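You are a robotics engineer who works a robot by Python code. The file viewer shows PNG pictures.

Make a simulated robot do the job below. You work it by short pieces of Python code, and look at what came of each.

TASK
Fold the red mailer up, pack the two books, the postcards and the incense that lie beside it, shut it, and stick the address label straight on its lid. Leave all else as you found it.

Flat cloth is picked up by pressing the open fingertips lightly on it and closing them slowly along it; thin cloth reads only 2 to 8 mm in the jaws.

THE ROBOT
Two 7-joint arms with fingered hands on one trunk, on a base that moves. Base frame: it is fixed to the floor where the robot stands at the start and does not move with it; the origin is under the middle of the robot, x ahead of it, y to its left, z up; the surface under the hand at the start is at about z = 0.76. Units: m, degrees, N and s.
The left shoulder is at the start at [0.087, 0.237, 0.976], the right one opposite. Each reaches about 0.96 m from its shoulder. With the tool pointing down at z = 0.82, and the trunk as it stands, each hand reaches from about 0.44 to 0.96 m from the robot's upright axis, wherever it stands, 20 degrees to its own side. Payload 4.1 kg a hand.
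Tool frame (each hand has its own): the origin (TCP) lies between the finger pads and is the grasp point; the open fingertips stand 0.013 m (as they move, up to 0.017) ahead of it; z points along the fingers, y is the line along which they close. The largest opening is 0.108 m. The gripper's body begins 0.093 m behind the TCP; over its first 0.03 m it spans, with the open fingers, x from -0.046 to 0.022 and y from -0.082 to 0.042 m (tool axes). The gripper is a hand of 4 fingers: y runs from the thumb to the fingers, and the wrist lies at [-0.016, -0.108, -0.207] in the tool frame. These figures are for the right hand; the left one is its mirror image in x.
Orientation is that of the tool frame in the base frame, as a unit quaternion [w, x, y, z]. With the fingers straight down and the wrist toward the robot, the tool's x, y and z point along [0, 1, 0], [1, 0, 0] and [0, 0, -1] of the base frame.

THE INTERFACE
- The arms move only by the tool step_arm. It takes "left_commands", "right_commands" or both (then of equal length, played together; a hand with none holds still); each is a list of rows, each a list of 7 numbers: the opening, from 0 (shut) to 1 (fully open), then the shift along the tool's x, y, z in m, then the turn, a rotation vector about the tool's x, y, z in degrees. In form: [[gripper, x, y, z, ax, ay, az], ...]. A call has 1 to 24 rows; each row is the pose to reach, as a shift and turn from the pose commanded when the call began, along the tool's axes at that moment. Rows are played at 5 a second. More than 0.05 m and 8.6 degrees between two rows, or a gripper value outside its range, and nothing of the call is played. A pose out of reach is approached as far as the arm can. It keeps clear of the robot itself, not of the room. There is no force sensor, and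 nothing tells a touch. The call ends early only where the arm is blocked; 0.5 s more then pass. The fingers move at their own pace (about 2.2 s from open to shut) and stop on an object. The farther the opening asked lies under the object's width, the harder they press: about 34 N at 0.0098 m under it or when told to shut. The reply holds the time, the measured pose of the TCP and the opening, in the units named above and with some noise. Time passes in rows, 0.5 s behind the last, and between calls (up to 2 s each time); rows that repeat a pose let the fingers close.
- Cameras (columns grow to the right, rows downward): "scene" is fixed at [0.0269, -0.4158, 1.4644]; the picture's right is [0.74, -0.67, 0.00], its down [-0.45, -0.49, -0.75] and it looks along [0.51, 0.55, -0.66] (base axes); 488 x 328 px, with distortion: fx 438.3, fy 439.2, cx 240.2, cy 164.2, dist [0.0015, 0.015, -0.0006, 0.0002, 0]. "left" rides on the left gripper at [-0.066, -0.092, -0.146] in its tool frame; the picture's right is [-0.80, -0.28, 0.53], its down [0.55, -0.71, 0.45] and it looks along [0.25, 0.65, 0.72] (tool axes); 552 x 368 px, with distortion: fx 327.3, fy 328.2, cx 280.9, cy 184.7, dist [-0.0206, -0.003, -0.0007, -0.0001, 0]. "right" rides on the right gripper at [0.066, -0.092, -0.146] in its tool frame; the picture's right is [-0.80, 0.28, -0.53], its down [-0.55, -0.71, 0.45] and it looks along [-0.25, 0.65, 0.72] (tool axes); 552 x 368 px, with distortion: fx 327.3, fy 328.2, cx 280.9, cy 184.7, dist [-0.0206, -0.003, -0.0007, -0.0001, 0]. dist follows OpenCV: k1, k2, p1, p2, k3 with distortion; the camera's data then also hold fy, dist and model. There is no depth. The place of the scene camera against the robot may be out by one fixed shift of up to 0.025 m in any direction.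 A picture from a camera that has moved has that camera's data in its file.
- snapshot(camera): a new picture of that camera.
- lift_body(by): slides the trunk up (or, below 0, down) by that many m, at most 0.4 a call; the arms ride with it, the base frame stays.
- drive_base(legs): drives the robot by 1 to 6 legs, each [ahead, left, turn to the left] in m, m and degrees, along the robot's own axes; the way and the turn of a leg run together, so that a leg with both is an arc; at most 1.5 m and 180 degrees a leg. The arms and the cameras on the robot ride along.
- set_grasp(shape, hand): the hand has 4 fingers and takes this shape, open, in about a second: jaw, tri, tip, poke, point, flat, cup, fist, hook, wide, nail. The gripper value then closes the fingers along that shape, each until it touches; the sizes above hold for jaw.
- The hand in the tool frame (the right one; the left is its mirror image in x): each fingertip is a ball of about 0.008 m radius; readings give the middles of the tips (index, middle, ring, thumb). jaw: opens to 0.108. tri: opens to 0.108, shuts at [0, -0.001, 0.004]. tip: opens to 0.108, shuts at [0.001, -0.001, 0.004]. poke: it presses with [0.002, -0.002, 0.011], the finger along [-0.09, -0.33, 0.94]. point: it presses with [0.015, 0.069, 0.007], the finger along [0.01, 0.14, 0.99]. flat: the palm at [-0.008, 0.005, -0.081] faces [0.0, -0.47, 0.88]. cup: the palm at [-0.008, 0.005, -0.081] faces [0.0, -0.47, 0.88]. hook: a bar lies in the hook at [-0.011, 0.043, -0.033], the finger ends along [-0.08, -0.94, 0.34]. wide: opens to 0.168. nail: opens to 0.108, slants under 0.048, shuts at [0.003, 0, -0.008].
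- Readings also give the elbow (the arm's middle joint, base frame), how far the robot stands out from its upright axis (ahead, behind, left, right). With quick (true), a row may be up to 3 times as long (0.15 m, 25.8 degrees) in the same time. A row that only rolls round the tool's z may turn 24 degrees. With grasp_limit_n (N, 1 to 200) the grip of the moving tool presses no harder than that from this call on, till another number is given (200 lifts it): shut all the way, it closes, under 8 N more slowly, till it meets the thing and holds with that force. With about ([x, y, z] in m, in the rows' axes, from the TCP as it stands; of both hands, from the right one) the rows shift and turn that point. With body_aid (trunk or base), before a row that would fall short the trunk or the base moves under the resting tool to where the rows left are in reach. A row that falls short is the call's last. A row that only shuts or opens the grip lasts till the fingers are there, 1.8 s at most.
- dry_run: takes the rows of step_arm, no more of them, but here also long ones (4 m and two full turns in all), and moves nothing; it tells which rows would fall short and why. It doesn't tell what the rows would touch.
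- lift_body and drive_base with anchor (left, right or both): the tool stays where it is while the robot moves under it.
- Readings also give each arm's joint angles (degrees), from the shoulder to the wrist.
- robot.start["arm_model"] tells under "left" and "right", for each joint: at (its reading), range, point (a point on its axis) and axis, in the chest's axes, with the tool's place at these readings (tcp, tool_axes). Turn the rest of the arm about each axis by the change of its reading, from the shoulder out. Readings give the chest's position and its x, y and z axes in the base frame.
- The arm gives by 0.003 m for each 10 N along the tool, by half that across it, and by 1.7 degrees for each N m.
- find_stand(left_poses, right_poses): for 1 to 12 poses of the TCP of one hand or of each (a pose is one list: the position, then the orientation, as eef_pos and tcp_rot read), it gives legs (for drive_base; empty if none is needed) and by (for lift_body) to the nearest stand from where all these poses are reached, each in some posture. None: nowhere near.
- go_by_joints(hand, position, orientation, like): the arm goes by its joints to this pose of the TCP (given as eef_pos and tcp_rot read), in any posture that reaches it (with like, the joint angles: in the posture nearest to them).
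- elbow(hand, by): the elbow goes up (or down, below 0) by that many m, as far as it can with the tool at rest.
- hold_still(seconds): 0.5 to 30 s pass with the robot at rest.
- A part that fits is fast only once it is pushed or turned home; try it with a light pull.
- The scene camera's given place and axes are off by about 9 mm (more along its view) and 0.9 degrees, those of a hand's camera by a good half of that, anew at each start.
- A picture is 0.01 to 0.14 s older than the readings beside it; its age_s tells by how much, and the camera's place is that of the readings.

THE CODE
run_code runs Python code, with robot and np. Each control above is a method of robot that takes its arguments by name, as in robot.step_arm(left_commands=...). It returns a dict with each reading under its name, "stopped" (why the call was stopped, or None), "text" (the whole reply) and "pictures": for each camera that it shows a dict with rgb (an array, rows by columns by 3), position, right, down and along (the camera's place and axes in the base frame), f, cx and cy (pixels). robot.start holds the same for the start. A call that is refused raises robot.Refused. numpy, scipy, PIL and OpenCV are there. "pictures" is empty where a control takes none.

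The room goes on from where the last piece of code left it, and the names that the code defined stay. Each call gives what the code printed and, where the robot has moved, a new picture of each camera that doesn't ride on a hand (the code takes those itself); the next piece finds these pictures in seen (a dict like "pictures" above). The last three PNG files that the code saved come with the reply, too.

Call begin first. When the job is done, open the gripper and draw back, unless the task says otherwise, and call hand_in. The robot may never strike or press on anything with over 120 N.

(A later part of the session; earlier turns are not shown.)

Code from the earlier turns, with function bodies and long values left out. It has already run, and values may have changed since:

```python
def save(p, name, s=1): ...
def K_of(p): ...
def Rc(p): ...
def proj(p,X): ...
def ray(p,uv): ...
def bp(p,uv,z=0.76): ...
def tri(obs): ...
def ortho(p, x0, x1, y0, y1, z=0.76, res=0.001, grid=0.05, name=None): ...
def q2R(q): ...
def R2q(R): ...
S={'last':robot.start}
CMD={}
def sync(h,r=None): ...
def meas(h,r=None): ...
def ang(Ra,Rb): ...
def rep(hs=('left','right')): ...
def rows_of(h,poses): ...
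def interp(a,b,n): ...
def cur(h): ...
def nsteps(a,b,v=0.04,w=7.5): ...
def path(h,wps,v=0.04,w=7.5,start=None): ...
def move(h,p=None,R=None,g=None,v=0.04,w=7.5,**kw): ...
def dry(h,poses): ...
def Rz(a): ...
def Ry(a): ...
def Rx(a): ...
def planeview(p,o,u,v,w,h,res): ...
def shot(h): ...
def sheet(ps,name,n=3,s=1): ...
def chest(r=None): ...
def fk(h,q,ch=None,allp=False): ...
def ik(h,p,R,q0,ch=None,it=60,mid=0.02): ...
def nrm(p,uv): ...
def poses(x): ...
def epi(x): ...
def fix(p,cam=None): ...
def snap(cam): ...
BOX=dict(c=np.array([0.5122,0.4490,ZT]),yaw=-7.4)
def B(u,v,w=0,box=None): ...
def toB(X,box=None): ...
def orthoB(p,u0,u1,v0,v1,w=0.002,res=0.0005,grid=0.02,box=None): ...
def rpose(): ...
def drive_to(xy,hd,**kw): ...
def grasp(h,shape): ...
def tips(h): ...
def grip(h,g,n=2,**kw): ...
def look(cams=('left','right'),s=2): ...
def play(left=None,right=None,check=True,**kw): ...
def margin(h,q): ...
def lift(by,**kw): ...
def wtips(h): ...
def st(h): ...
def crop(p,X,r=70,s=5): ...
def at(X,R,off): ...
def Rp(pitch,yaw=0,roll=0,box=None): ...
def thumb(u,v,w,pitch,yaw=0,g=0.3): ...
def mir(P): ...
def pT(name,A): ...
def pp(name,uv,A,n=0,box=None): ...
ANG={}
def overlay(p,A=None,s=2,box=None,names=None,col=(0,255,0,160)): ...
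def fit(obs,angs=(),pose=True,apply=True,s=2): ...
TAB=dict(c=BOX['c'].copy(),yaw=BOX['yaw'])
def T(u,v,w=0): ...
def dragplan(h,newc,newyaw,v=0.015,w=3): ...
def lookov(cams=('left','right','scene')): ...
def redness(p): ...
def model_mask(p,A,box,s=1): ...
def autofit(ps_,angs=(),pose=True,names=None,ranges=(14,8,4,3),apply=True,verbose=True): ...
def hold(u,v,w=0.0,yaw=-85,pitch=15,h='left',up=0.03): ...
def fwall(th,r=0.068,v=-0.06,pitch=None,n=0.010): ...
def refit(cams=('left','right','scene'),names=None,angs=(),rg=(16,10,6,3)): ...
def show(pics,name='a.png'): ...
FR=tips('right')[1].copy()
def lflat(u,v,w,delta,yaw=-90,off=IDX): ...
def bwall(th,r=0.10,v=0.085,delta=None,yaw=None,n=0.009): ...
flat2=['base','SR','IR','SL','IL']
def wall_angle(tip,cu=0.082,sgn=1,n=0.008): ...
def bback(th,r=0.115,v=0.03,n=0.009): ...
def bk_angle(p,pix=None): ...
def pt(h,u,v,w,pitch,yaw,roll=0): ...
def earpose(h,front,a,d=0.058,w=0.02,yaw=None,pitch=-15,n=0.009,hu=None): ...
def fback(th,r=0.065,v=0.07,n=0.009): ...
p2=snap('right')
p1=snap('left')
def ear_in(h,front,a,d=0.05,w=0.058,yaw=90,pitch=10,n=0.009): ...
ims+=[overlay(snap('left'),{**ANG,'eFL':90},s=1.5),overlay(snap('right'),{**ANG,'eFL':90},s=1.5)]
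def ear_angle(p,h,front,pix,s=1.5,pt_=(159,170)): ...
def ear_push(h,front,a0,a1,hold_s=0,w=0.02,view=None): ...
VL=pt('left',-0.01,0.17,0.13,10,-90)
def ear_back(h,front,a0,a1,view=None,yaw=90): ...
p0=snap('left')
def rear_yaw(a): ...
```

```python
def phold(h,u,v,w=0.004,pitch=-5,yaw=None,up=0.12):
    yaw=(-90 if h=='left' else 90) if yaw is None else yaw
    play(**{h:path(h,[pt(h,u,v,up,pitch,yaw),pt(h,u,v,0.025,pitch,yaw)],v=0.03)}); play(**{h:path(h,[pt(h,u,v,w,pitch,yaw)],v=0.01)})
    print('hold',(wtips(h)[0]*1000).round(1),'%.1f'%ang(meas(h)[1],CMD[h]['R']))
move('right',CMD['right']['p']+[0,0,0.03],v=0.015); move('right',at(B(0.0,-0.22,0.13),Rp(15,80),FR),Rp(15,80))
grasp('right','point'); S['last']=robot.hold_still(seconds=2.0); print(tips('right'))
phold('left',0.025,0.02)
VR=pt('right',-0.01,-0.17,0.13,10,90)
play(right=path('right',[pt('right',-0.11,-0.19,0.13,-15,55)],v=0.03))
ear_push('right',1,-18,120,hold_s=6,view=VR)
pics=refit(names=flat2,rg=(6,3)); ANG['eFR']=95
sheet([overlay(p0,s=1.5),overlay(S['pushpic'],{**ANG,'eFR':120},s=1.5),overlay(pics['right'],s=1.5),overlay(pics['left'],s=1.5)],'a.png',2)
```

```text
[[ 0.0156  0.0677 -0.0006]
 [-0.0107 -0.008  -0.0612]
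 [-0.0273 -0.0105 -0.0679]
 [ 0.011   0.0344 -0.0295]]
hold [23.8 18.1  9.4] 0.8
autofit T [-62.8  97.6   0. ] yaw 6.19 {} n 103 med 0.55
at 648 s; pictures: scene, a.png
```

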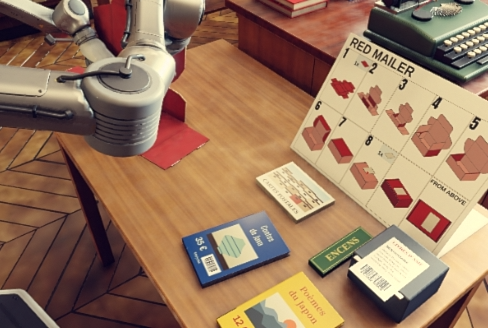

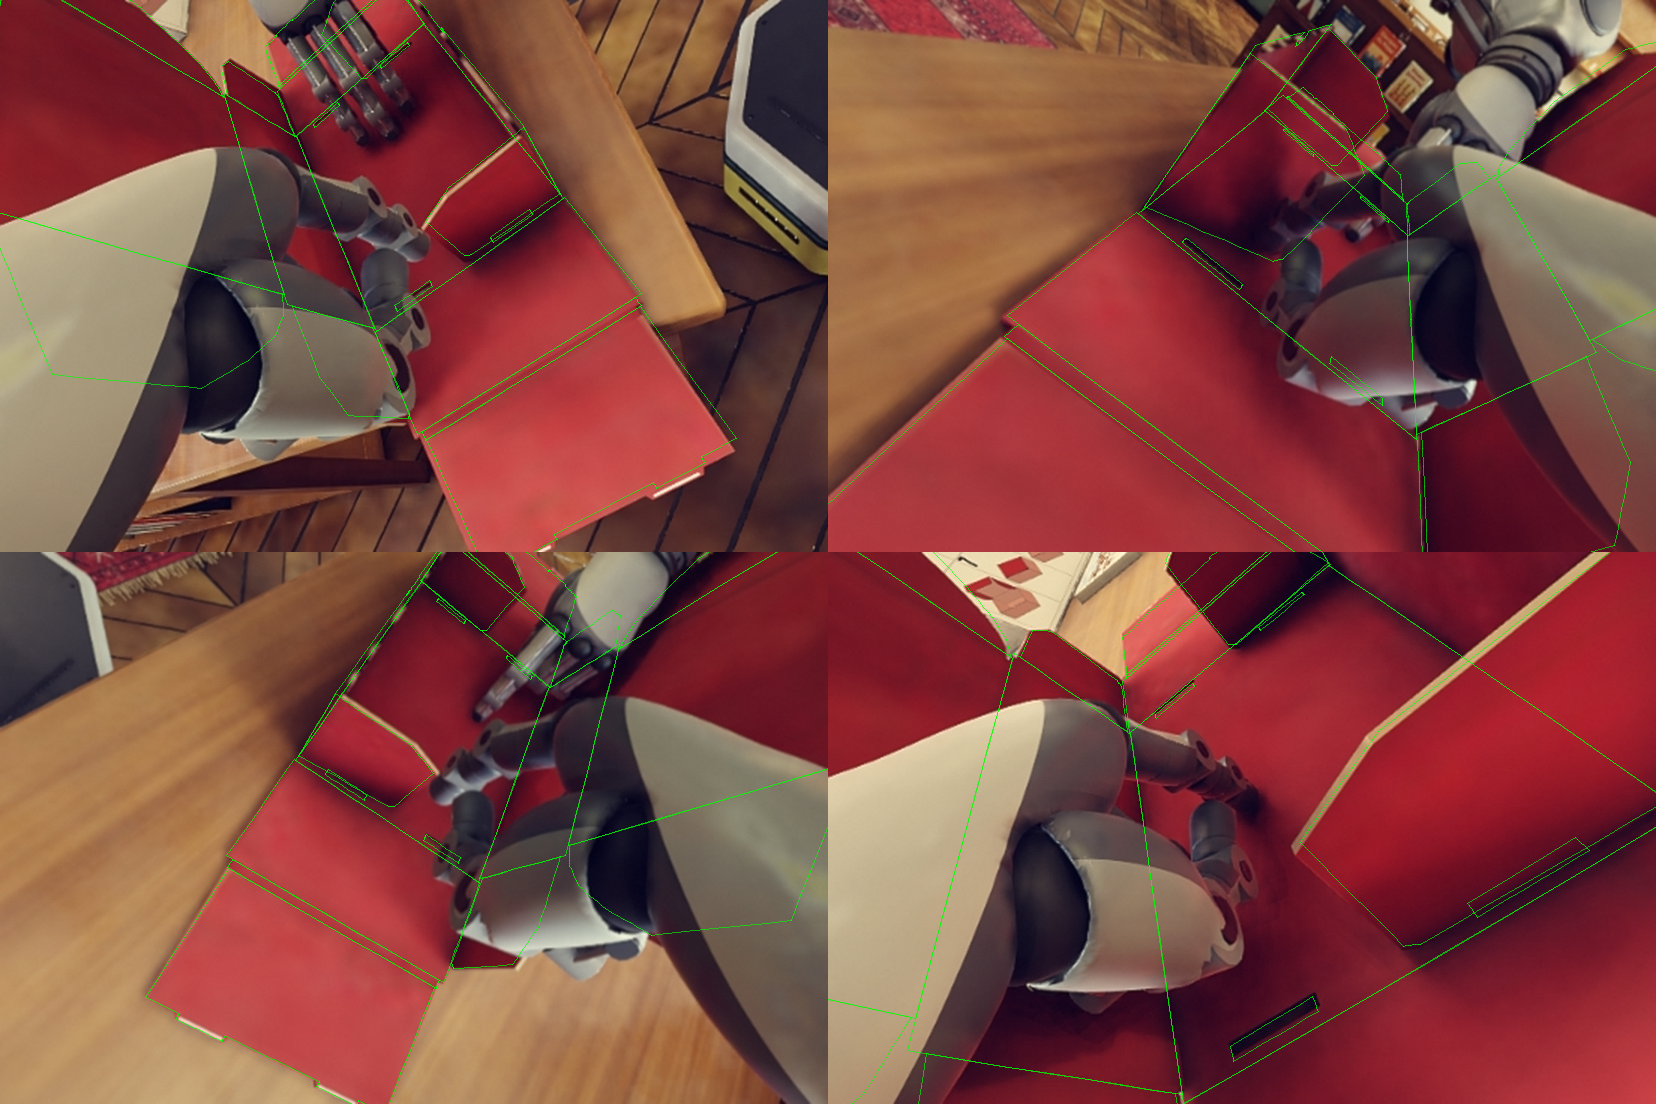

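```python
play(left=path('left',[pt('left',0.025,0.02,0.04,-5,-90),pt('left',0.0,0.06,0.15,-5,-90),pt('left',-0.16,0.20,0.22,-5,-90)],v=0.03),right=path('right',[pt('right',-0.16,-0.20,0.22,-5,90)],v=0.03))
drive_to(B(-0.50,0.03),BOX['yaw']); lift(-0.09); rep()
print(dry('left',[pt('left',0.0,0.26,0.12,0,-100),pt('left',0.125,0.26,0.10,-15,-112),pt('left',0.125,0.24,0.025,-15,-112),earpose('left',0,-22,yaw=112),earpose('left',0,120,yaw=75)]))
print(dry('right',[pt('right',0.0,-0.26,0.12,0,100),pt('right',0.125,-0.26,0.10,-15,108),pt('right',0.125,-0.24,0.025,-15,108),earpose('right',0,-22,yaw=108),earpose('right',0,120,yaw=75)]))
```

```text
base [-0.0384  0.5325  6.3   ] None
chest [-0.033, 0.5329, 1.1217] None
left p [0.4522 0.8554 0.8833] err [0. 0. 0.] mm ang 0.0 w 0.0 q [82.9, 82.5, -106.6, 102.1, -30.1, 46.8, 87.1] elb [0.1791, 1.1221, 1.2078]
right p [0.5038 0.3269 0.8853] err [0. 0. 0.] mm ang 0.0 w 0.1038 q [41.2, 76.5, -36.7, 120.2, 114.0, -63.9, -45.2] elb [0.267, -0.0222, 1.0844]
t 655.2 stopped None
every row is in reach
left fingertips at the last pose, as now bent (base frame): [[0.482, 0.651, 0.783], [0.474, 0.744, 0.822], [0.488, 0.753, 0.827], [0.472, 0.69, 0.802]]
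every row is in reach
right fingertips at the last pose, as now bent (base frame): [[0.503, 0.459, 0.78], [0.515, 0.368, 0.82], [0.53, 0.362, 0.826], [0.501, 0.42, 0.8]]
at 655 s; pictures: scene
```

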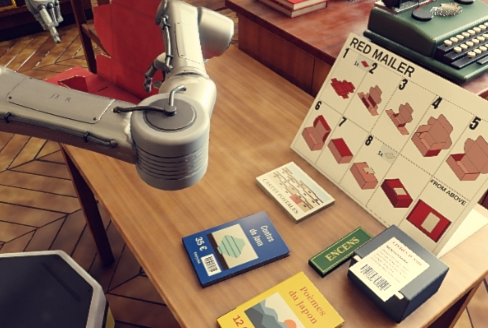

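```python
phold('right',0.025,-0.03,yaw=80,pitch=0)
def rear_yaw(a,y0=112): return np.interp(a,[0,125],[y0,75])
play(left=path('left',[pt('left',0.0,0.26,0.12,0,-100),pt('left',0.125,0.26,0.10,-15,-112),pt('left',0.125,0.24,0.025,-15,-112),earpose('left',0,-22,yaw=112)],v=0.03)); rep(['left'])
p1=snap('left')
play(left=[earpose('left',0,a,yaw=rear_yaw(a)) for a in range(-12,61,6)]); p2=snap('left')
sheet([overlay(p1,s=1.5),overlay(p2,{**ANG,'eBL':60},s=1.5),overlay(snap('right'),{**ANG,'eBL':60},s=1.5),overlay(snap('scene'),{**ANG,'eBL':60},s=1.69)],'a.png',2)
```

```text
hold [ 25.9 -30.9   8.9] 0.6
left p [0.5915 0.7902 0.7662] err [ 1.7696 -1.2034  3.4373] mm ang 0.2 w 0.0 q [71.3, 44.9, -103.0, 50.0, -16.6, 75.6, 58.9] elb [0.3389, 0.9916, 1.0662]
t 662.9 stopped None
at 667 s; pictures: scene, a.png
```

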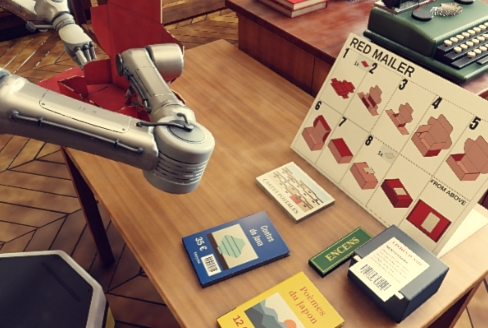

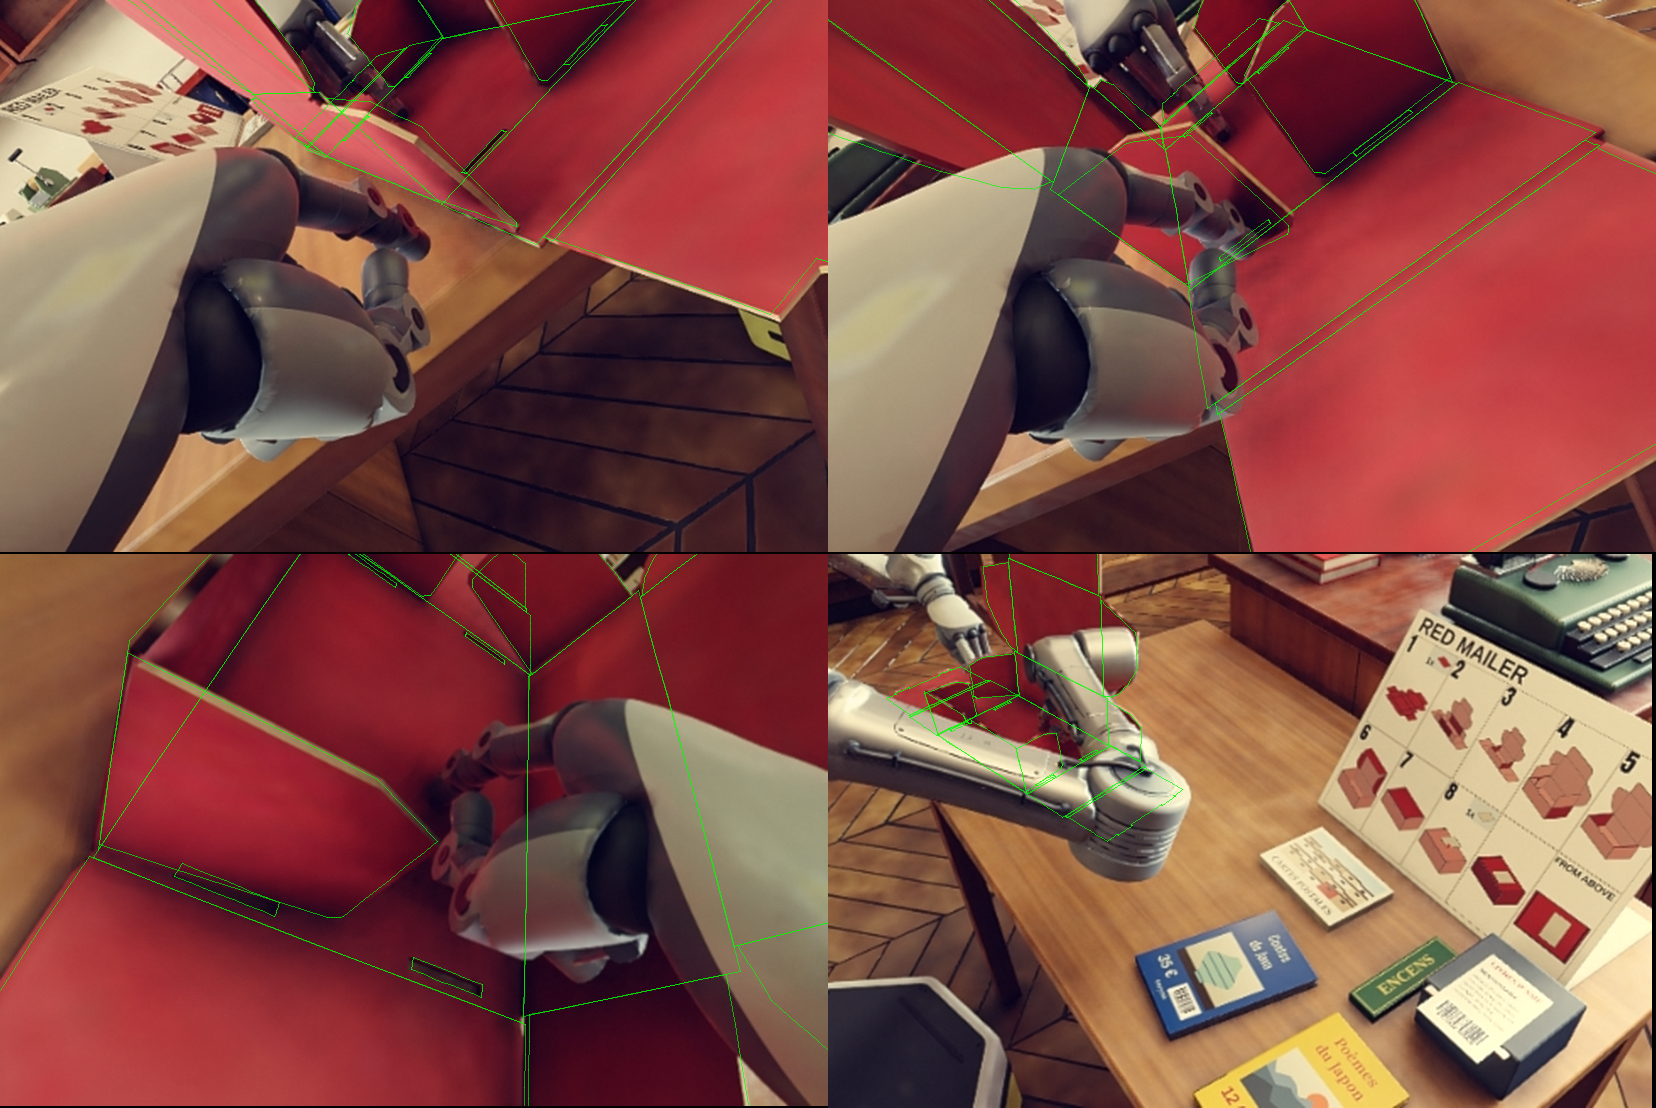

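```python
ANG['Bk']=81
def rear_finish(h,a0,a1,hold_s,y0=112):
    s=1 if h=='left' else -1
    play(**{h:[earpose(h,0,a,yaw=rear_yaw(a,y0),w=0.023) for a in np.linspace(a0,a1,11)[1:]]})
    S['last']=robot.hold_still(seconds=hold_s); S['pushpic']=snap(h)
    play(**{h:[earpose(h,0,a,yaw=rear_yaw(max(a,80),y0),w=0.023,n=0.013) for a in np.linspace(a1,55,8)[1:]]})
    play(**{h:path(h,[pt(h,0.02,s*0.21,0.04,-10,-s*85),pt(h,0.0,s*0.21,0.12,10,-s*75)],v=0.03)})
rear_finish('left',60,122,6)
ANG['eBL']=92; pics=refit(names=flat2,rg=(6,3))
sheet([overlay(S['pushpic'],{**ANG,'eBL':122},s=1.5),overlay(pics['left'],s=1.5),overlay(pics['right'],s=1.5),overlay(pics['scene'],s=1.69)],'a.png',2)
```

```text
autofit T [  8.2 134.7   0. ] yaw 20.20 {} n 67 med 0.44
at 679 s; pictures: scene, a.png
```

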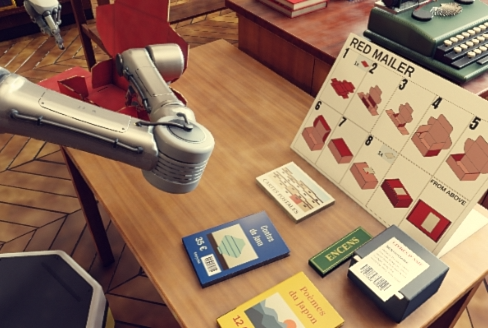

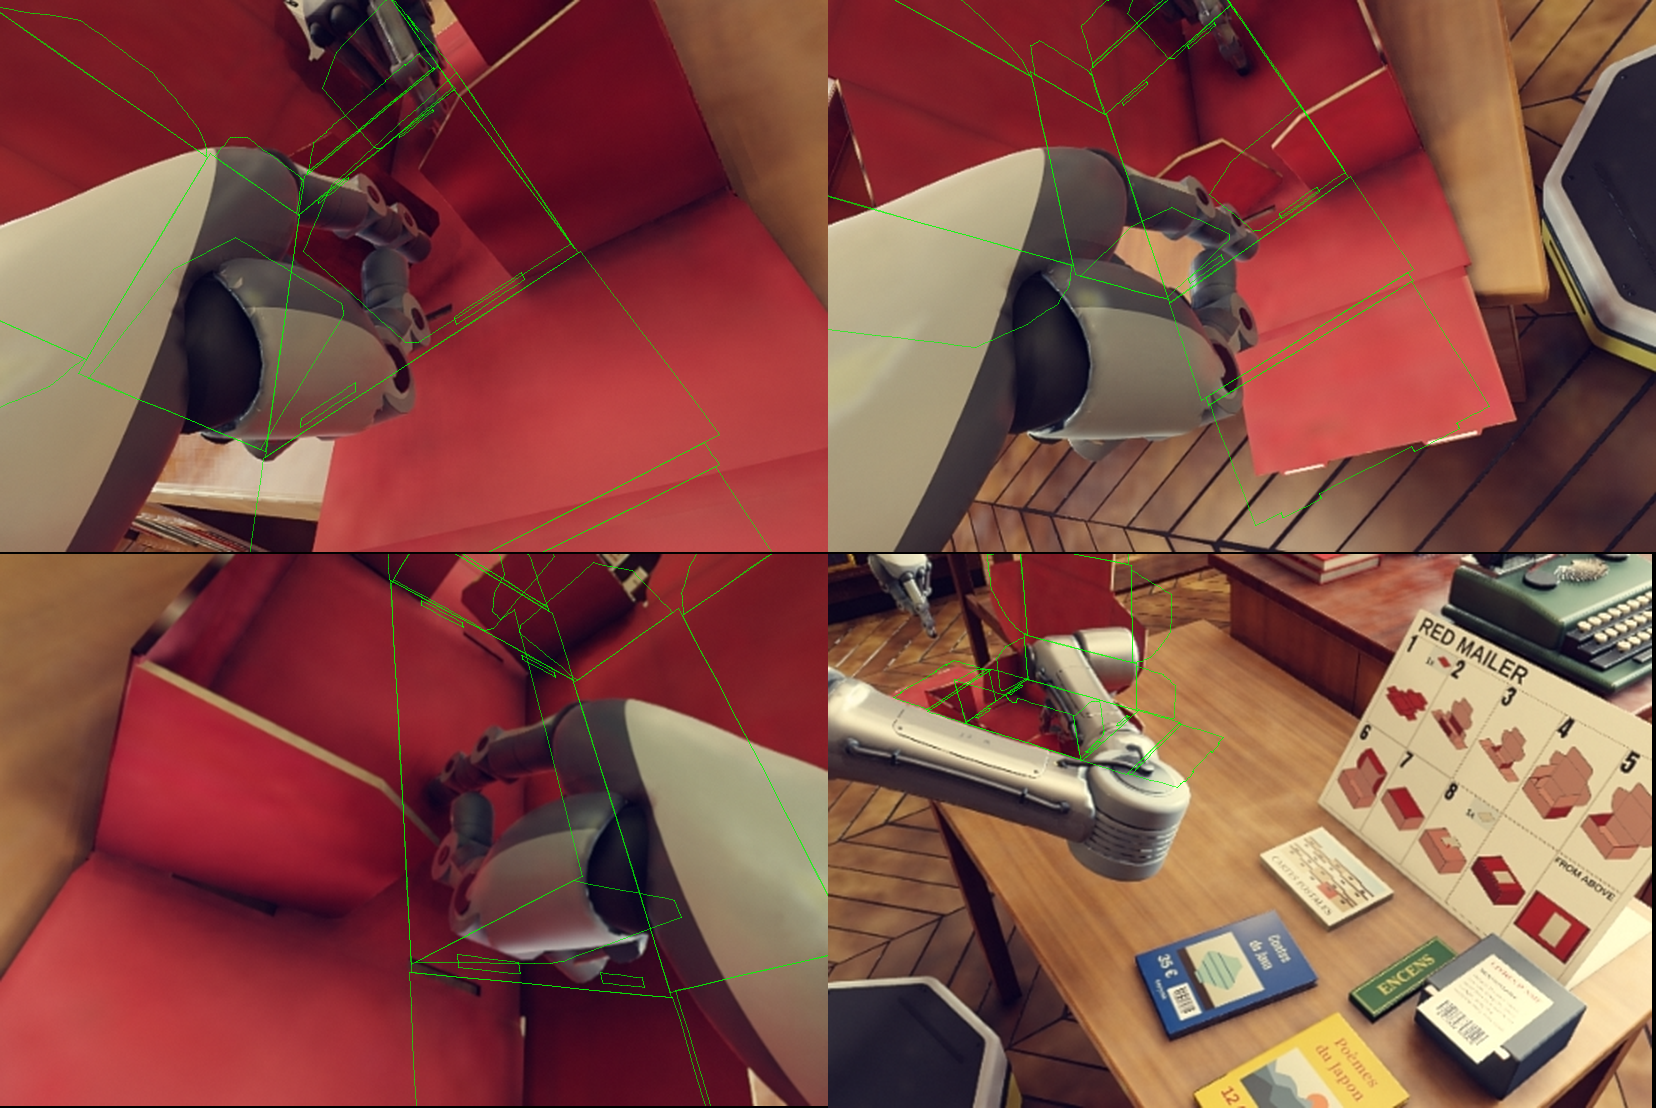

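```python
BOX.update(c=T(-0.0628,0.0976),yaw=6.19)
def refit(cams=('left','right','scene'),names=None,angs=(),rg=(6,3),maxmm=12):
    pics={c:snap(c) for c in cams}; S['pics']=pics; b0=dict(BOX)
    autofit(list(pics.values()),names=names or flat2,ranges=rg,angs=angs)
    if np.linalg.norm(BOX['c']-b0['c'])*1000>maxmm or abs(BOX['yaw']-b0['yaw'])>maxmm/3: print('fit rejected'); BOX.update(b0)
    return pics
pl,pr=pics['left'],pics['right']
fit([(pl,'eBL',(159,170),(1221-828,140),1.5),(pl,'eBL',(146,194),(1254-828,152),1.5),(pl,'eBL',(87,193),(1282-828,183),1.5),(pr,'eBL',(87,193),(462,603-554),1.5),(pr,'Bk',(166,118),(643,601-554),1.5)],['Bk','eBL'],pose=False)
sheet([overlay(S['pushpic'],{**ANG,'eBL':122},s=1.5),overlay(pics['left'],s=1.5),overlay(pics['right'],s=1.5),overlay(pics['scene'],s=1.69)],'a.png',2)
```

```text
box [0.4625 0.5539 0.76  ] yaw 6.19 {'Bk': 82.0, 'eBL': 95.0} res [21.8 13.6  3.2  3.8  5.8]
at 679 s; pictures: a.png
```

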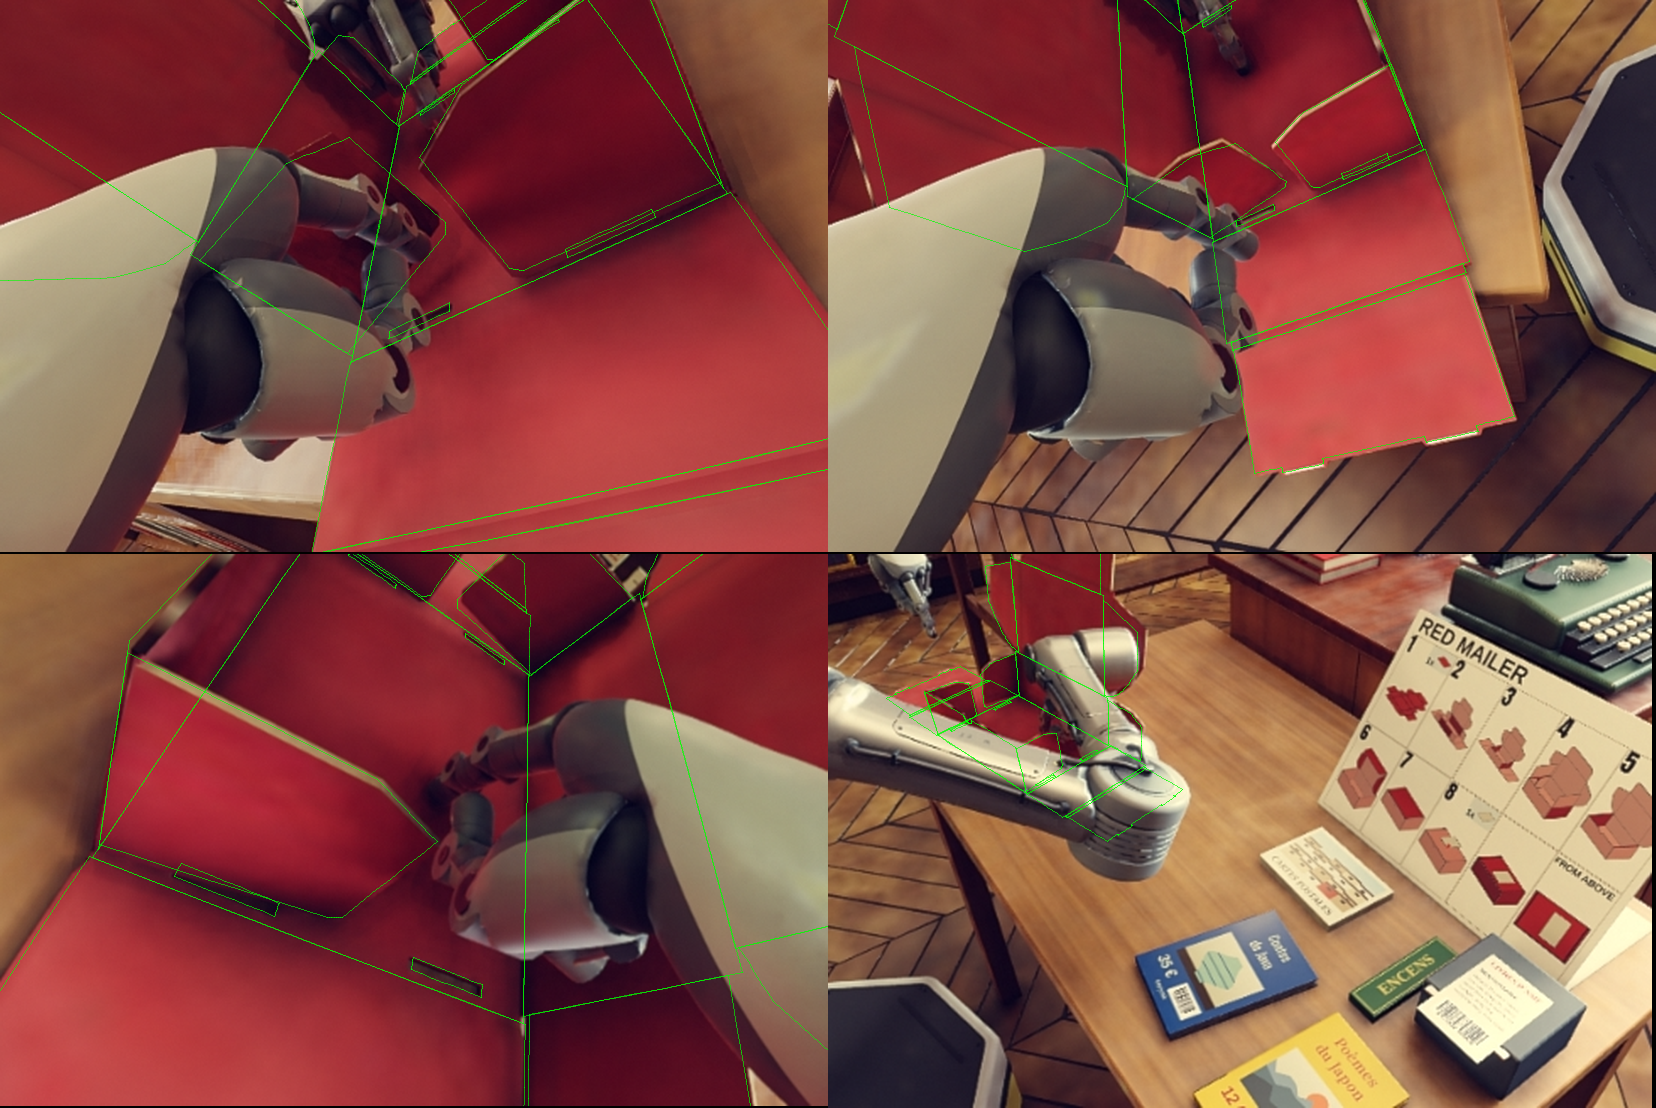

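```python
ANG.update(Bk=80,eBL=96)
play(right=path('right',[pt('right',0.025,-0.03,0.04,0,80),pt('right',0.01,-0.05,0.13,0,80),pt('right',0.0,-0.25,0.12,0,90)],v=0.03))
phold('left',0.0,0.0,yaw=-80,pitch=10,up=0.13)
play(right=path('right',[pt('right',0.125,-0.26,0.10,-15,105)],v=0.03)); ps=snap('scene'); rep(['right'])
q=S['last']['right_joint angles']; print(toB(fk('right',q,allp=True)[2],TAB))
save(ps,'a.png',2.5)
```

```text
hold [ 1.6 -1.9 10.6] 0.7
right p [0.6529 0.2527 0.8416] err [ 0.8617 -1.6104 -1.1627] mm ang 0.4 w 0.1037 q [55.4, 54.2, -37.6, 59.9, 121.2, -98.2, -88.4] elb [0.3784, 0.0862, 1.0437]
t 688.4 stopped None
[[-0.4453 -0.1331  0.3631]
 [-0.4111 -0.1976  0.372 ]
 [-0.3185 -0.2588  0.3425]
 [-0.0838 -0.3778  0.2825]
 [ 0.0255 -0.3633  0.2831]
 [ 0.2516 -0.3103  0.2571]
 [ 0.231  -0.2721  0.2233]]
at 688 s; pictures: scene, a.png
```

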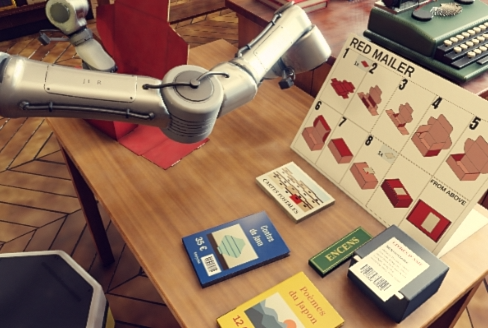

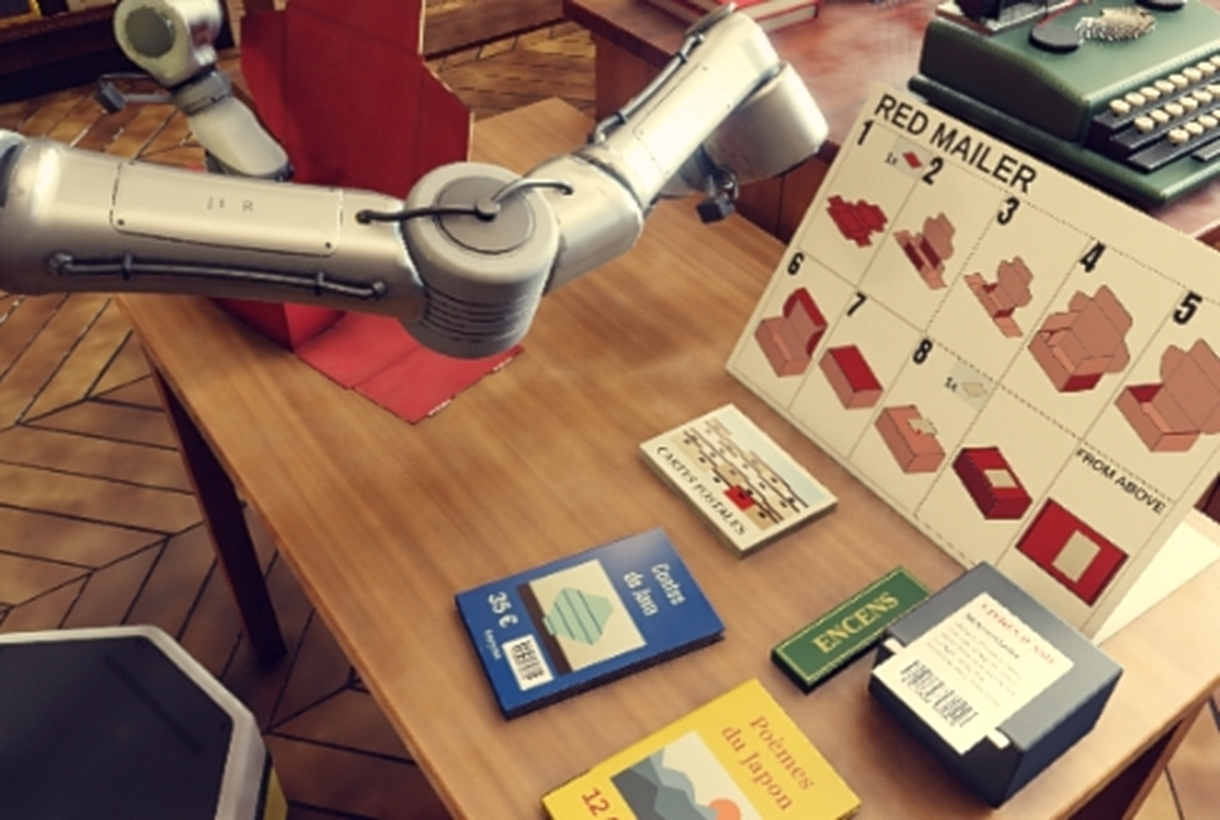

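```python
play(right=path('right',[pt('right',0.122,-0.20,0.085,-12,98),pt('right',0.118,-0.18,0.05,-12,98),earpose('right',0,-20,yaw=98,w=0.023,pitch=-12)],v=0.02))
print(toB(fk('right',S['last']['right_joint angles'],allp=True)[2][5:],TAB)); ps=snap('scene')
play(right=[earpose('right',0,a,yaw=rear_yaw(a,100),w=0.023) for a in range(-12,61,6)])
rear_finish('right',60,120,5,y0=100)
ANG['eBR']=94; pics={c:snap(c) for c in ('left','right','scene')}
sheet([overlay(ps,s=1.69),overlay(pics['left'],s=1.5),overlay(pics['right'],s=1.5),overlay(pics['scene'],s=1.69)],'a.png',2)
```

```text
[[ 0.1917 -0.2313  0.192 ]
 [ 0.1765 -0.1927  0.1559]]
at 705 s; pictures: scene, a.png
```

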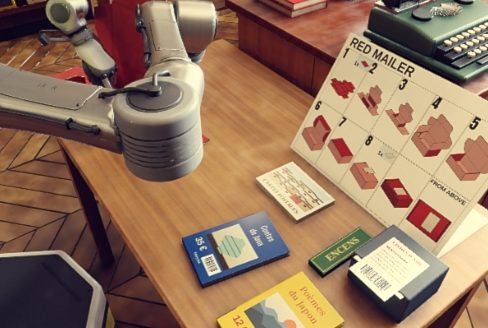

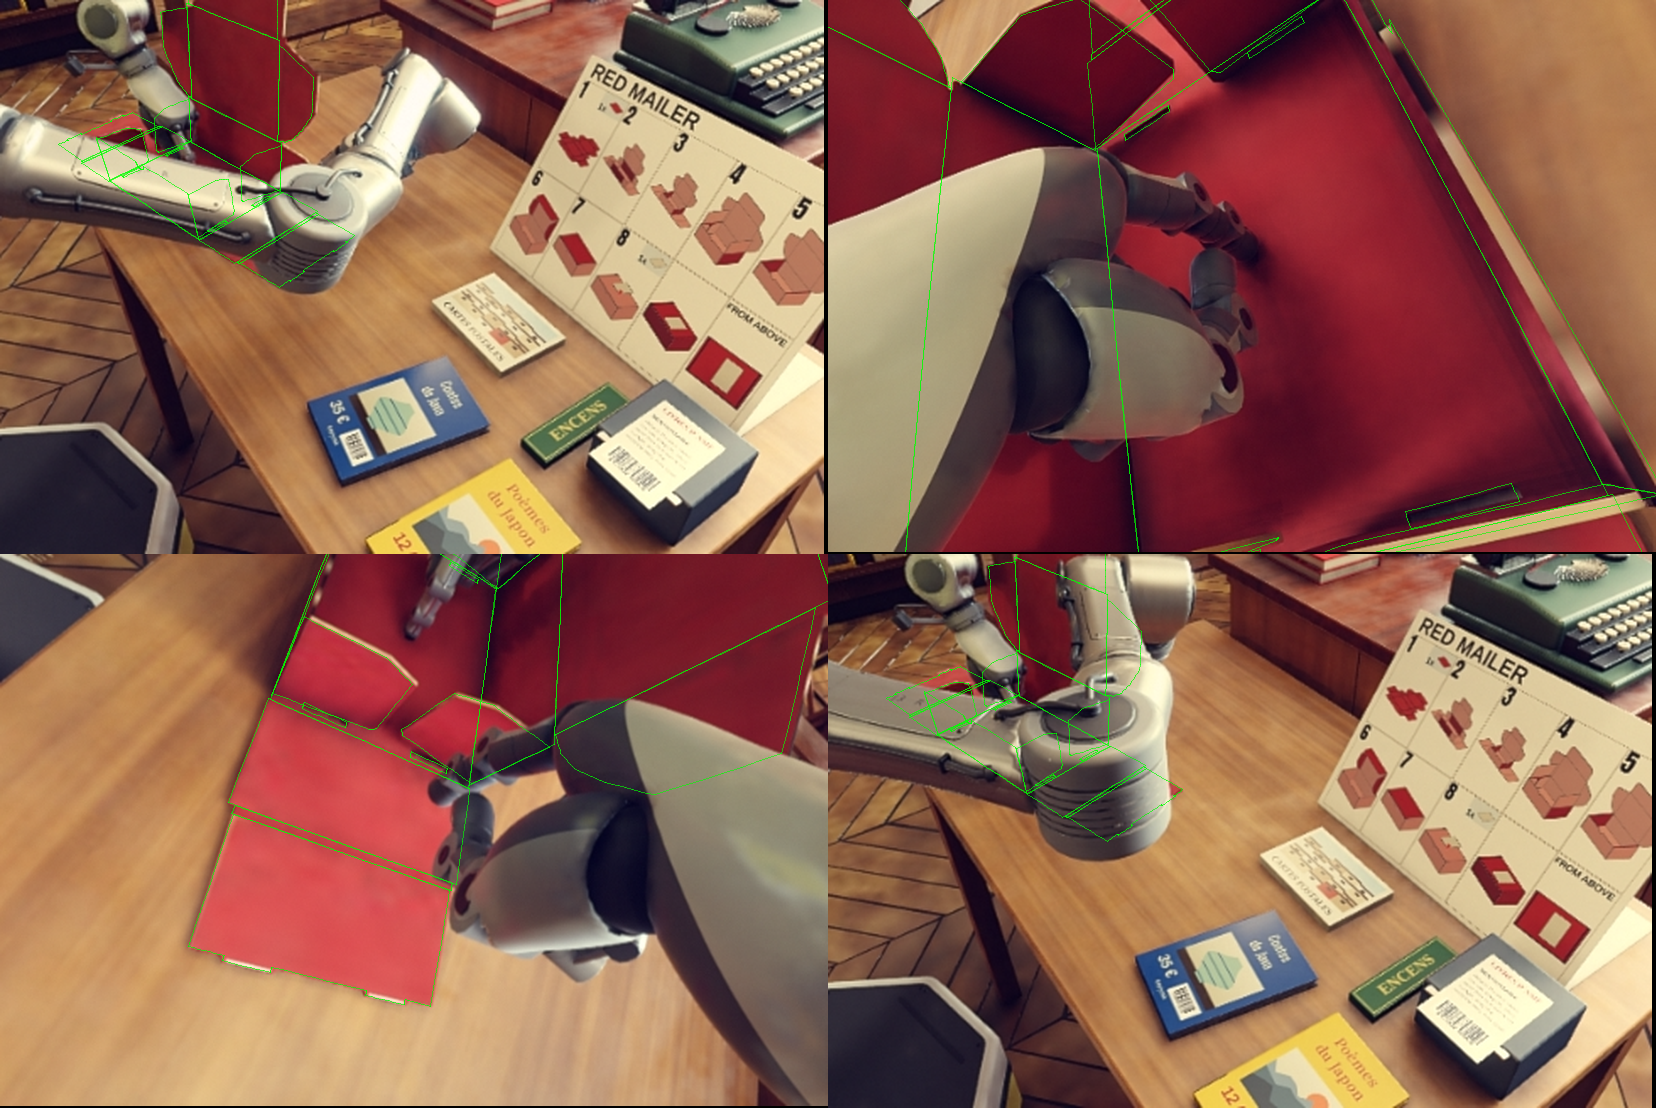

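```python
play(left=path('left',[pt('left',0.0,0.0,0.04,10,-80),pt('left',0.0,0.02,0.14,10,-80),pt('left',0.0,0.27,0.14,0,-90)],v=0.03))
phold('right',0.0,-0.02,yaw=78,pitch=10,up=0.13,w=0.002)
def bpush(th,r=0.07,v=0.085,n=0.009):
    t=np.radians(th); return pt('left',0.082+r*np.cos(t)+n*np.sin(t),v,0.001+r*np.sin(t)-n*np.cos(t),-45,-105)
play(left=path('left',[pt('left',0.13,0.27,0.09,-45,-100),pt('left',0.135,0.2,0.065,-45,-105),bpush(58)],v=0.03)); rep(['left'])
play(left=[bpush(t) for t in range(64,98,4)]); print(wall_angle(wtips('left')[0]))
ANG['Bk']=92; ims=[overlay(snap('left'),s=1.5),overlay(snap('right'),s=1.5)]
S['last']=robot.hold_still(seconds=30)
play(left=[bpush(t) for t in list(np.arange(95,84,-1.5))+[80,75,68,60]]); S['last']=robot.hold_still(seconds=3)
ANG['Bk']=86; ims+=[overlay(snap('left'),s=1.5),overlay(snap('right'),s=1.5)]
sheet(ims,'a.png',2)
```

```text
hold [  0.5 -21.    9.1] 1.2
left p [0.6014 0.6963 0.7729] err [0.048  0.0154 4.3992] mm ang 0.1 w 0.1037 q [70.2, 33.3, -121.9, 44.5, 29.2, 85.0, 44.2] elb [0.3598, 0.9325, 1.0224]
t 715.9 stopped None
92.83022088844254
at 754 s; pictures: scene, a.png
```

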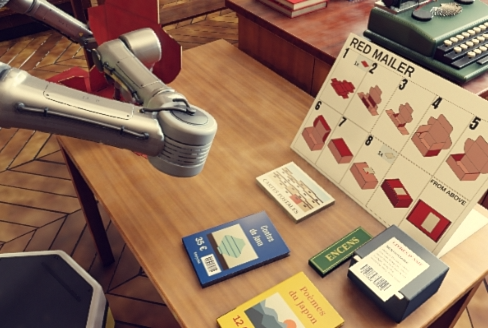

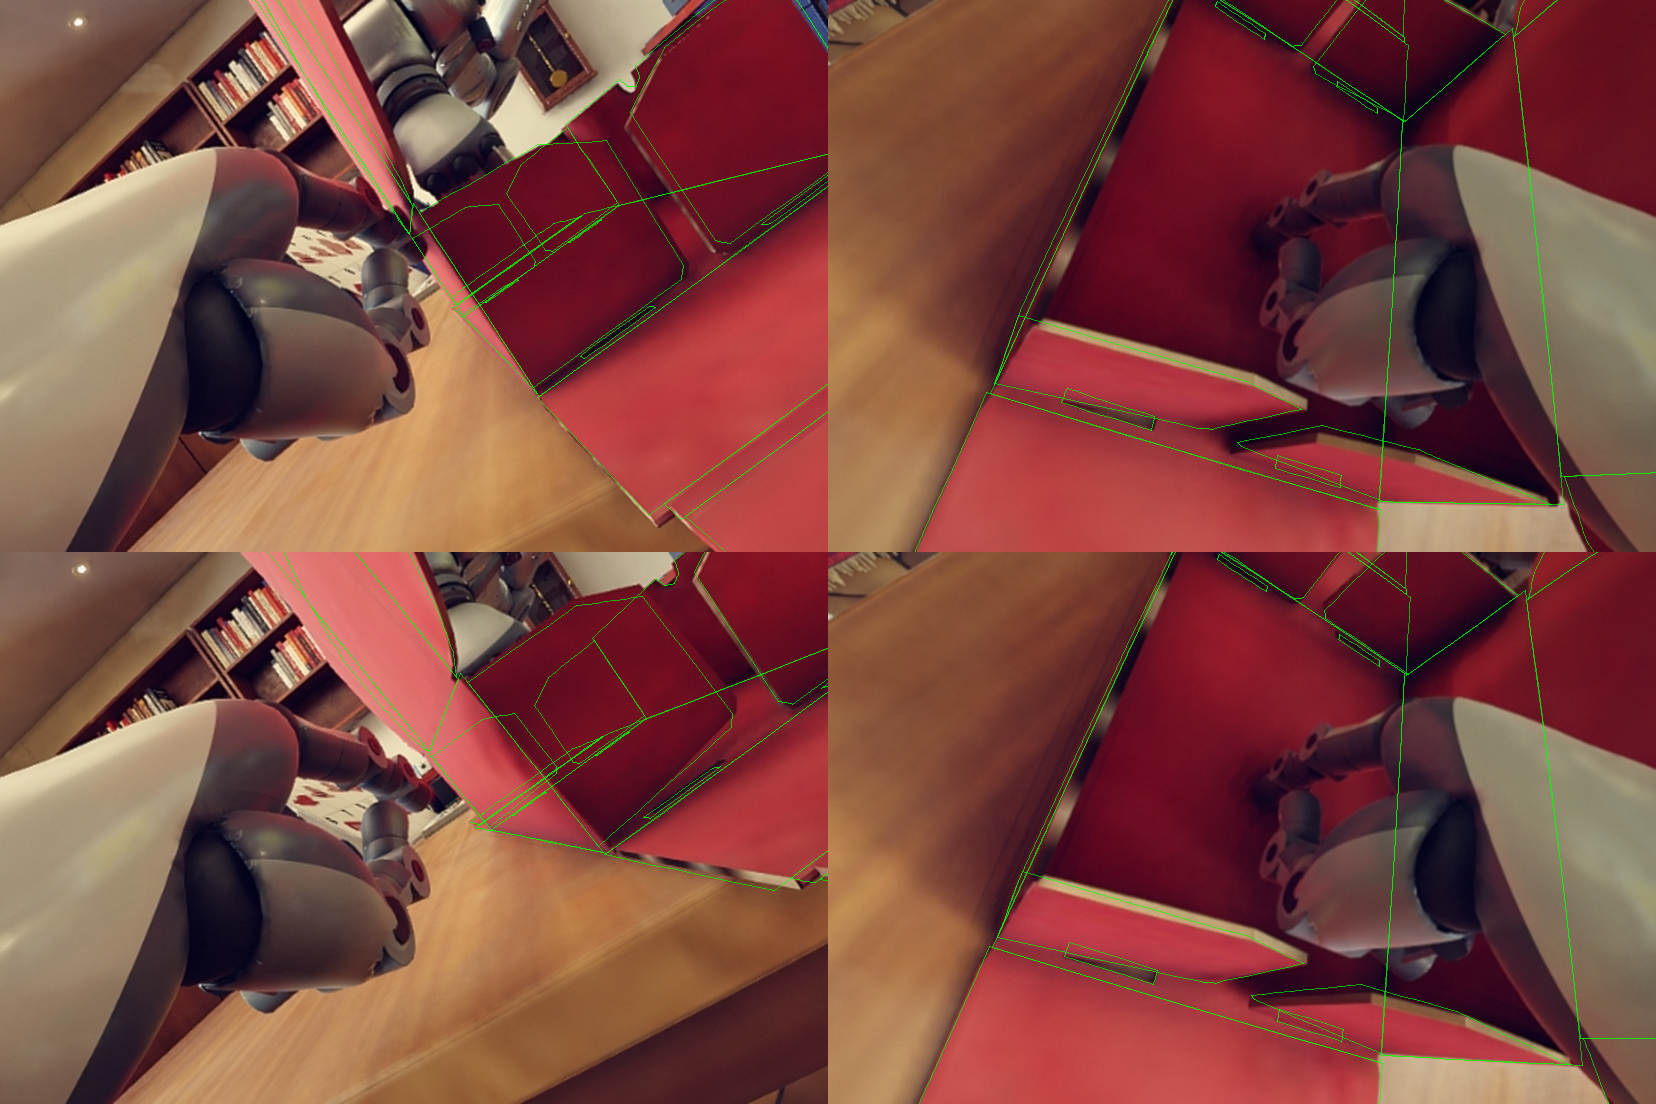

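```python
ANG.update(Bk=85,eBR=91,F=92)
play(left=path('left',[pt('left',0.135,0.22,0.07,-45,-105),pt('left',0.10,0.30,0.13,-20,-100),pt('left',-0.02,0.2,0.15,0,-95),pt('left',-0.04,0.06,0.13,5,-95)],v=0.03))
def fback(th,r=0.068,v=0.05,n=0.009):
    t=np.radians(th); return pt('left',-0.082-r*np.cos(t)+n*np.sin(t),v,0.001+r*np.sin(t)+n*np.cos(t),5,-95)
play(left=path('left',[fback(110)],v=0.02)); play(left=[fback(t) for t in range(104,71,-4)]); print(wtips('left')[0]*1000)
S['last']=robot.hold_still(seconds=4)
play(left=[fback(t) for t in range(76,112,5)]); play(left=path('left',[pt('left',-0.04,0.06,0.13,5,-95),pt('left',-0.01,0.15,0.14,10,-90)],v=0.03))
ANG['F']=90; pics={c:snap(c) for c in ('left','right')}; overlay(pics['left'],s=2.5).save('a.png'); overlay(pics['right'],s=2.5).save('b.png')
```

```text
Traceback (most recent call last):
  File "code82", line 3, in <module>
    play(left=path('left',[pt('left',0.135,0.22,0.07,-45,-105),pt('left',0.10,0.30,0.13,-20,-100),pt('left',-0.02,0.2,0.15,0,-95),pt('left',-0.04,0.06,0.13,5,-95)],v=0.03))
    ~~~~^^^^^^^^^^^^^^^^^^^^^^^^^^^^^^^^^^^^^^^^^^^^^^^^^^^^^^^^^^^^^^^^^^^^^^^^^^^^^^^^^^^^^^^^^^^^^^^^^^^^^^^^^^^^^^^^^^^^^^^^^^^^^^^^^^^^^^^^^^^^^^^^^^^^^^^^^^^^^^^^^^^^
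  File "code21", line 14, in play
    if not t.startswith('every row'): raise RuntimeError('DRY chunk %d: '%i+t.split('\n')[0]+' || '+' '.join(l for l in t.split('\n')[1:] if 'fingertips' not in l))
                                      ^^^^^^^^^^^^^^^^^^^^^^^^^^^^^^^^^^^^^^^^^^^^^^^^^^^^^^^^^^^^^^^^^^^^^^^^^^^^^^^^^^^^^^^^^^^^^^^^^^^^^^^^^^^^^^^^^^^^^^^^^^^^^^
RuntimeError: DRY chunk 0: left hand would fall short: row 5 (row 5: joint 3 at its end (1 is at the shoulder); short by 0.009 m and 0.0 degrees; another posture of the arm reaches the last pose; with body_aid the robot looks for a place from which the rows are in reach) ||
at 754 s; pictures: scene
```

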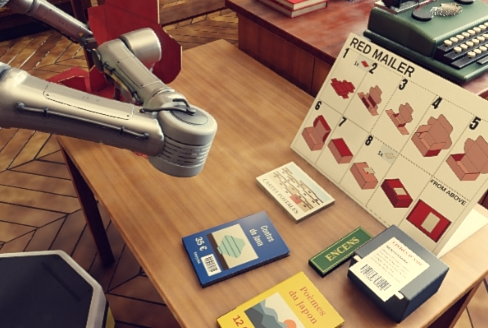

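```python
rep(['left'])
r=robot.elbow(hand='left',by=-0.08); S['last']=r; rep(['left'])
wp=[pt('left',0.135,0.22,0.07,-45,-105),pt('left',0.12,0.30,0.10,-30,-100),pt('left',0.03,0.36,0.20,0,-90)]
print(dry('left',path('left',wp,v=0.04)))
```

```text
left p [0.6    0.6954 0.7729] err [ 0.5693 -0.6763  2.8715] mm ang 0.1 w 0.0 q [69.8, 33.8, -120.3, 44.9, 27.7, 84.5, 44.6] elb [0.3572, 0.9353, 1.0243]
t 753.7 stopped None
left p [0.5999 0.6961 0.7719] err [0.4693 0.0237 1.8715] mm ang 0.1 w 0.0 q [54.2, 29.2, -67.6, 32.5, -21.1, 89.1, 62.8] elb [0.3267, 0.9243, 0.9454]
t 755.4 stopped None
left hand would fall short: row 4 (row 4: joint 3 at its end (1 is at the shoulder); short by 0.012 m and 0.0 degrees; another posture of the arm reaches the last pose; with body_aid the robot looks for a place from which the rows are in reach)
left fingertips at the last pose, as now bent (base frame): [[0.454, 0.913, 0.962], [0.472, 0.991, 1.023], [0.487, 0.995, 1.029], [0.454, 0.947, 0.991]]
at 755 s; pictures: scene
```

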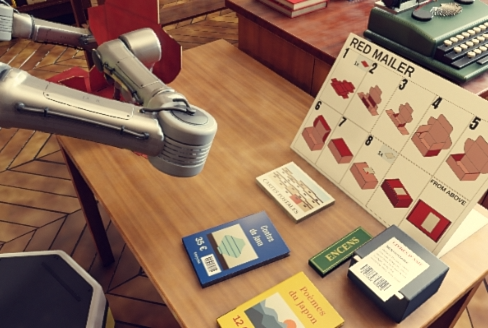

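```python
wp=[pt('left',0.135,0.20,0.06,-25,-100),pt('left',0.11,0.27,0.08,-10,-90),pt('left',0.0,0.36,0.18,0,-80)]
t=dry('left',path('left',wp,v=0.04)); print(t)
play(left=path('left',wp,v=0.04)); rep(['left'])
def repose(h,p,R,like):
    r=robot.go_by_joints(hand=h,position=list(map(float,p)),orientation=R2q(R),like=list(map(float,like))); S['last']=r; sync(h); rep([h])
q,e,a,_=ik('left',CMD['left']['p'],CMD['left']['R'],[60,75,-50,110,110,-60,-30]); print(q,e)
```

```text
every row is in reach
left fingertips at the last pose, as now bent (base frame): [[0.425, 0.91, 0.942], [0.428, 0.99, 1.003], [0.443, 0.996, 1.009], [0.419, 0.943, 0.971]]
left p [0.4213 0.9785 0.9434] err [ 1.7883 -1.4178  3.4   ] mm ang 0.1 w 0.0 q [55.5, 95.4, -67.0, 96.9, -43.4, 63.5, 100.5] elb [0.0789, 1.152, 1.1917]
t 758.9 stopped None
[ 39.6875  93.0368 -34.3871 113.5425 125.8583 -66.6276 -53.2167] 2.5438405243138006e-16
at 759 s; pictures: scene
```

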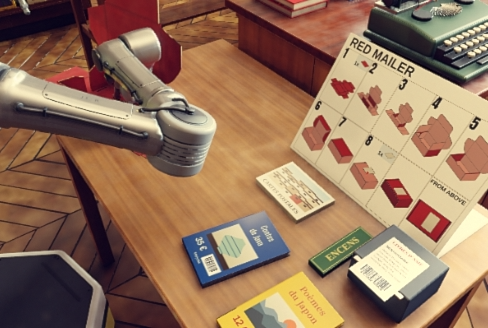

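```python
play(left=path('left',[pt('left',-0.06,0.44,0.22,0,-70)],v=0.04))
q,e,a,_=ik('left',CMD['left']['p'],CMD['left']['R'],q); repose('left',CMD['left']['p'],CMD['left']['R'],q)
play(left=path('left',[pt('left',-0.02,0.2,0.15,0,-90),pt('left',-0.04,0.06,0.13,5,-95)],v=0.04))
def fback(th,r=0.068,v=0.05,n=0.009):
    t=np.radians(th); return pt('left',-0.082-r*np.cos(t)+n*np.sin(t),v,0.001+r*np.sin(t)+n*np.cos(t),5,-95)
play(left=path('left',[fback(110)],v=0.02)); play(left=[fback(t) for t in range(104,71,-4)]); print(wtips('left')[0]*1000)
S['last']=robot.hold_still(seconds=4)
play(left=[fback(t) for t in range(76,112,5)]); play(left=path('left',[pt('left',-0.04,0.06,0.13,5,-95),pt('left',-0.01,0.15,0.14,10,-90)],v=0.03))
ANG['F']=90; pics={c:snap(c) for c in ('left','right')}; overlay(pics['left'],s=2.5).save('a.png'); overlay(pics['right'],s=2.5).save('b.png'); rep()
```

```text
left p [0.3383 1.0515 0.9806] err [0. 0. 0.] mm ang 0.0 w 0.0 q [45.8, 115.8, -49.8, 115.7, 144.1, -59.4, -65.9] elb [-0.0274, 1.1273, 1.2777]
t 764.2 stopped None
[-93.5303  48.7248  70.3827]
left p [0.4444 0.7684 0.9121] err [ 0.1816 -0.3459  0.535 ] mm ang 0.8 w 0.1038 q [62.5, 69.0, -54.2, 128.8, 99.8, -68.4, -19.5] elb [0.2306, 1.1039, 1.1221]
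right p [0.4737 0.4668 0.7798] err [ 0.7665 -0.4224  6.235 ] mm ang 1.4 w 0.0 q [47.1, 54.7, -59.4, 127.8, 68.0, -64.9, -0.8] elb [0.3503, 0.0711, 0.9934]
t 779.2 stopped None
at 779 s; pictures: scene, a.png, b.png
```

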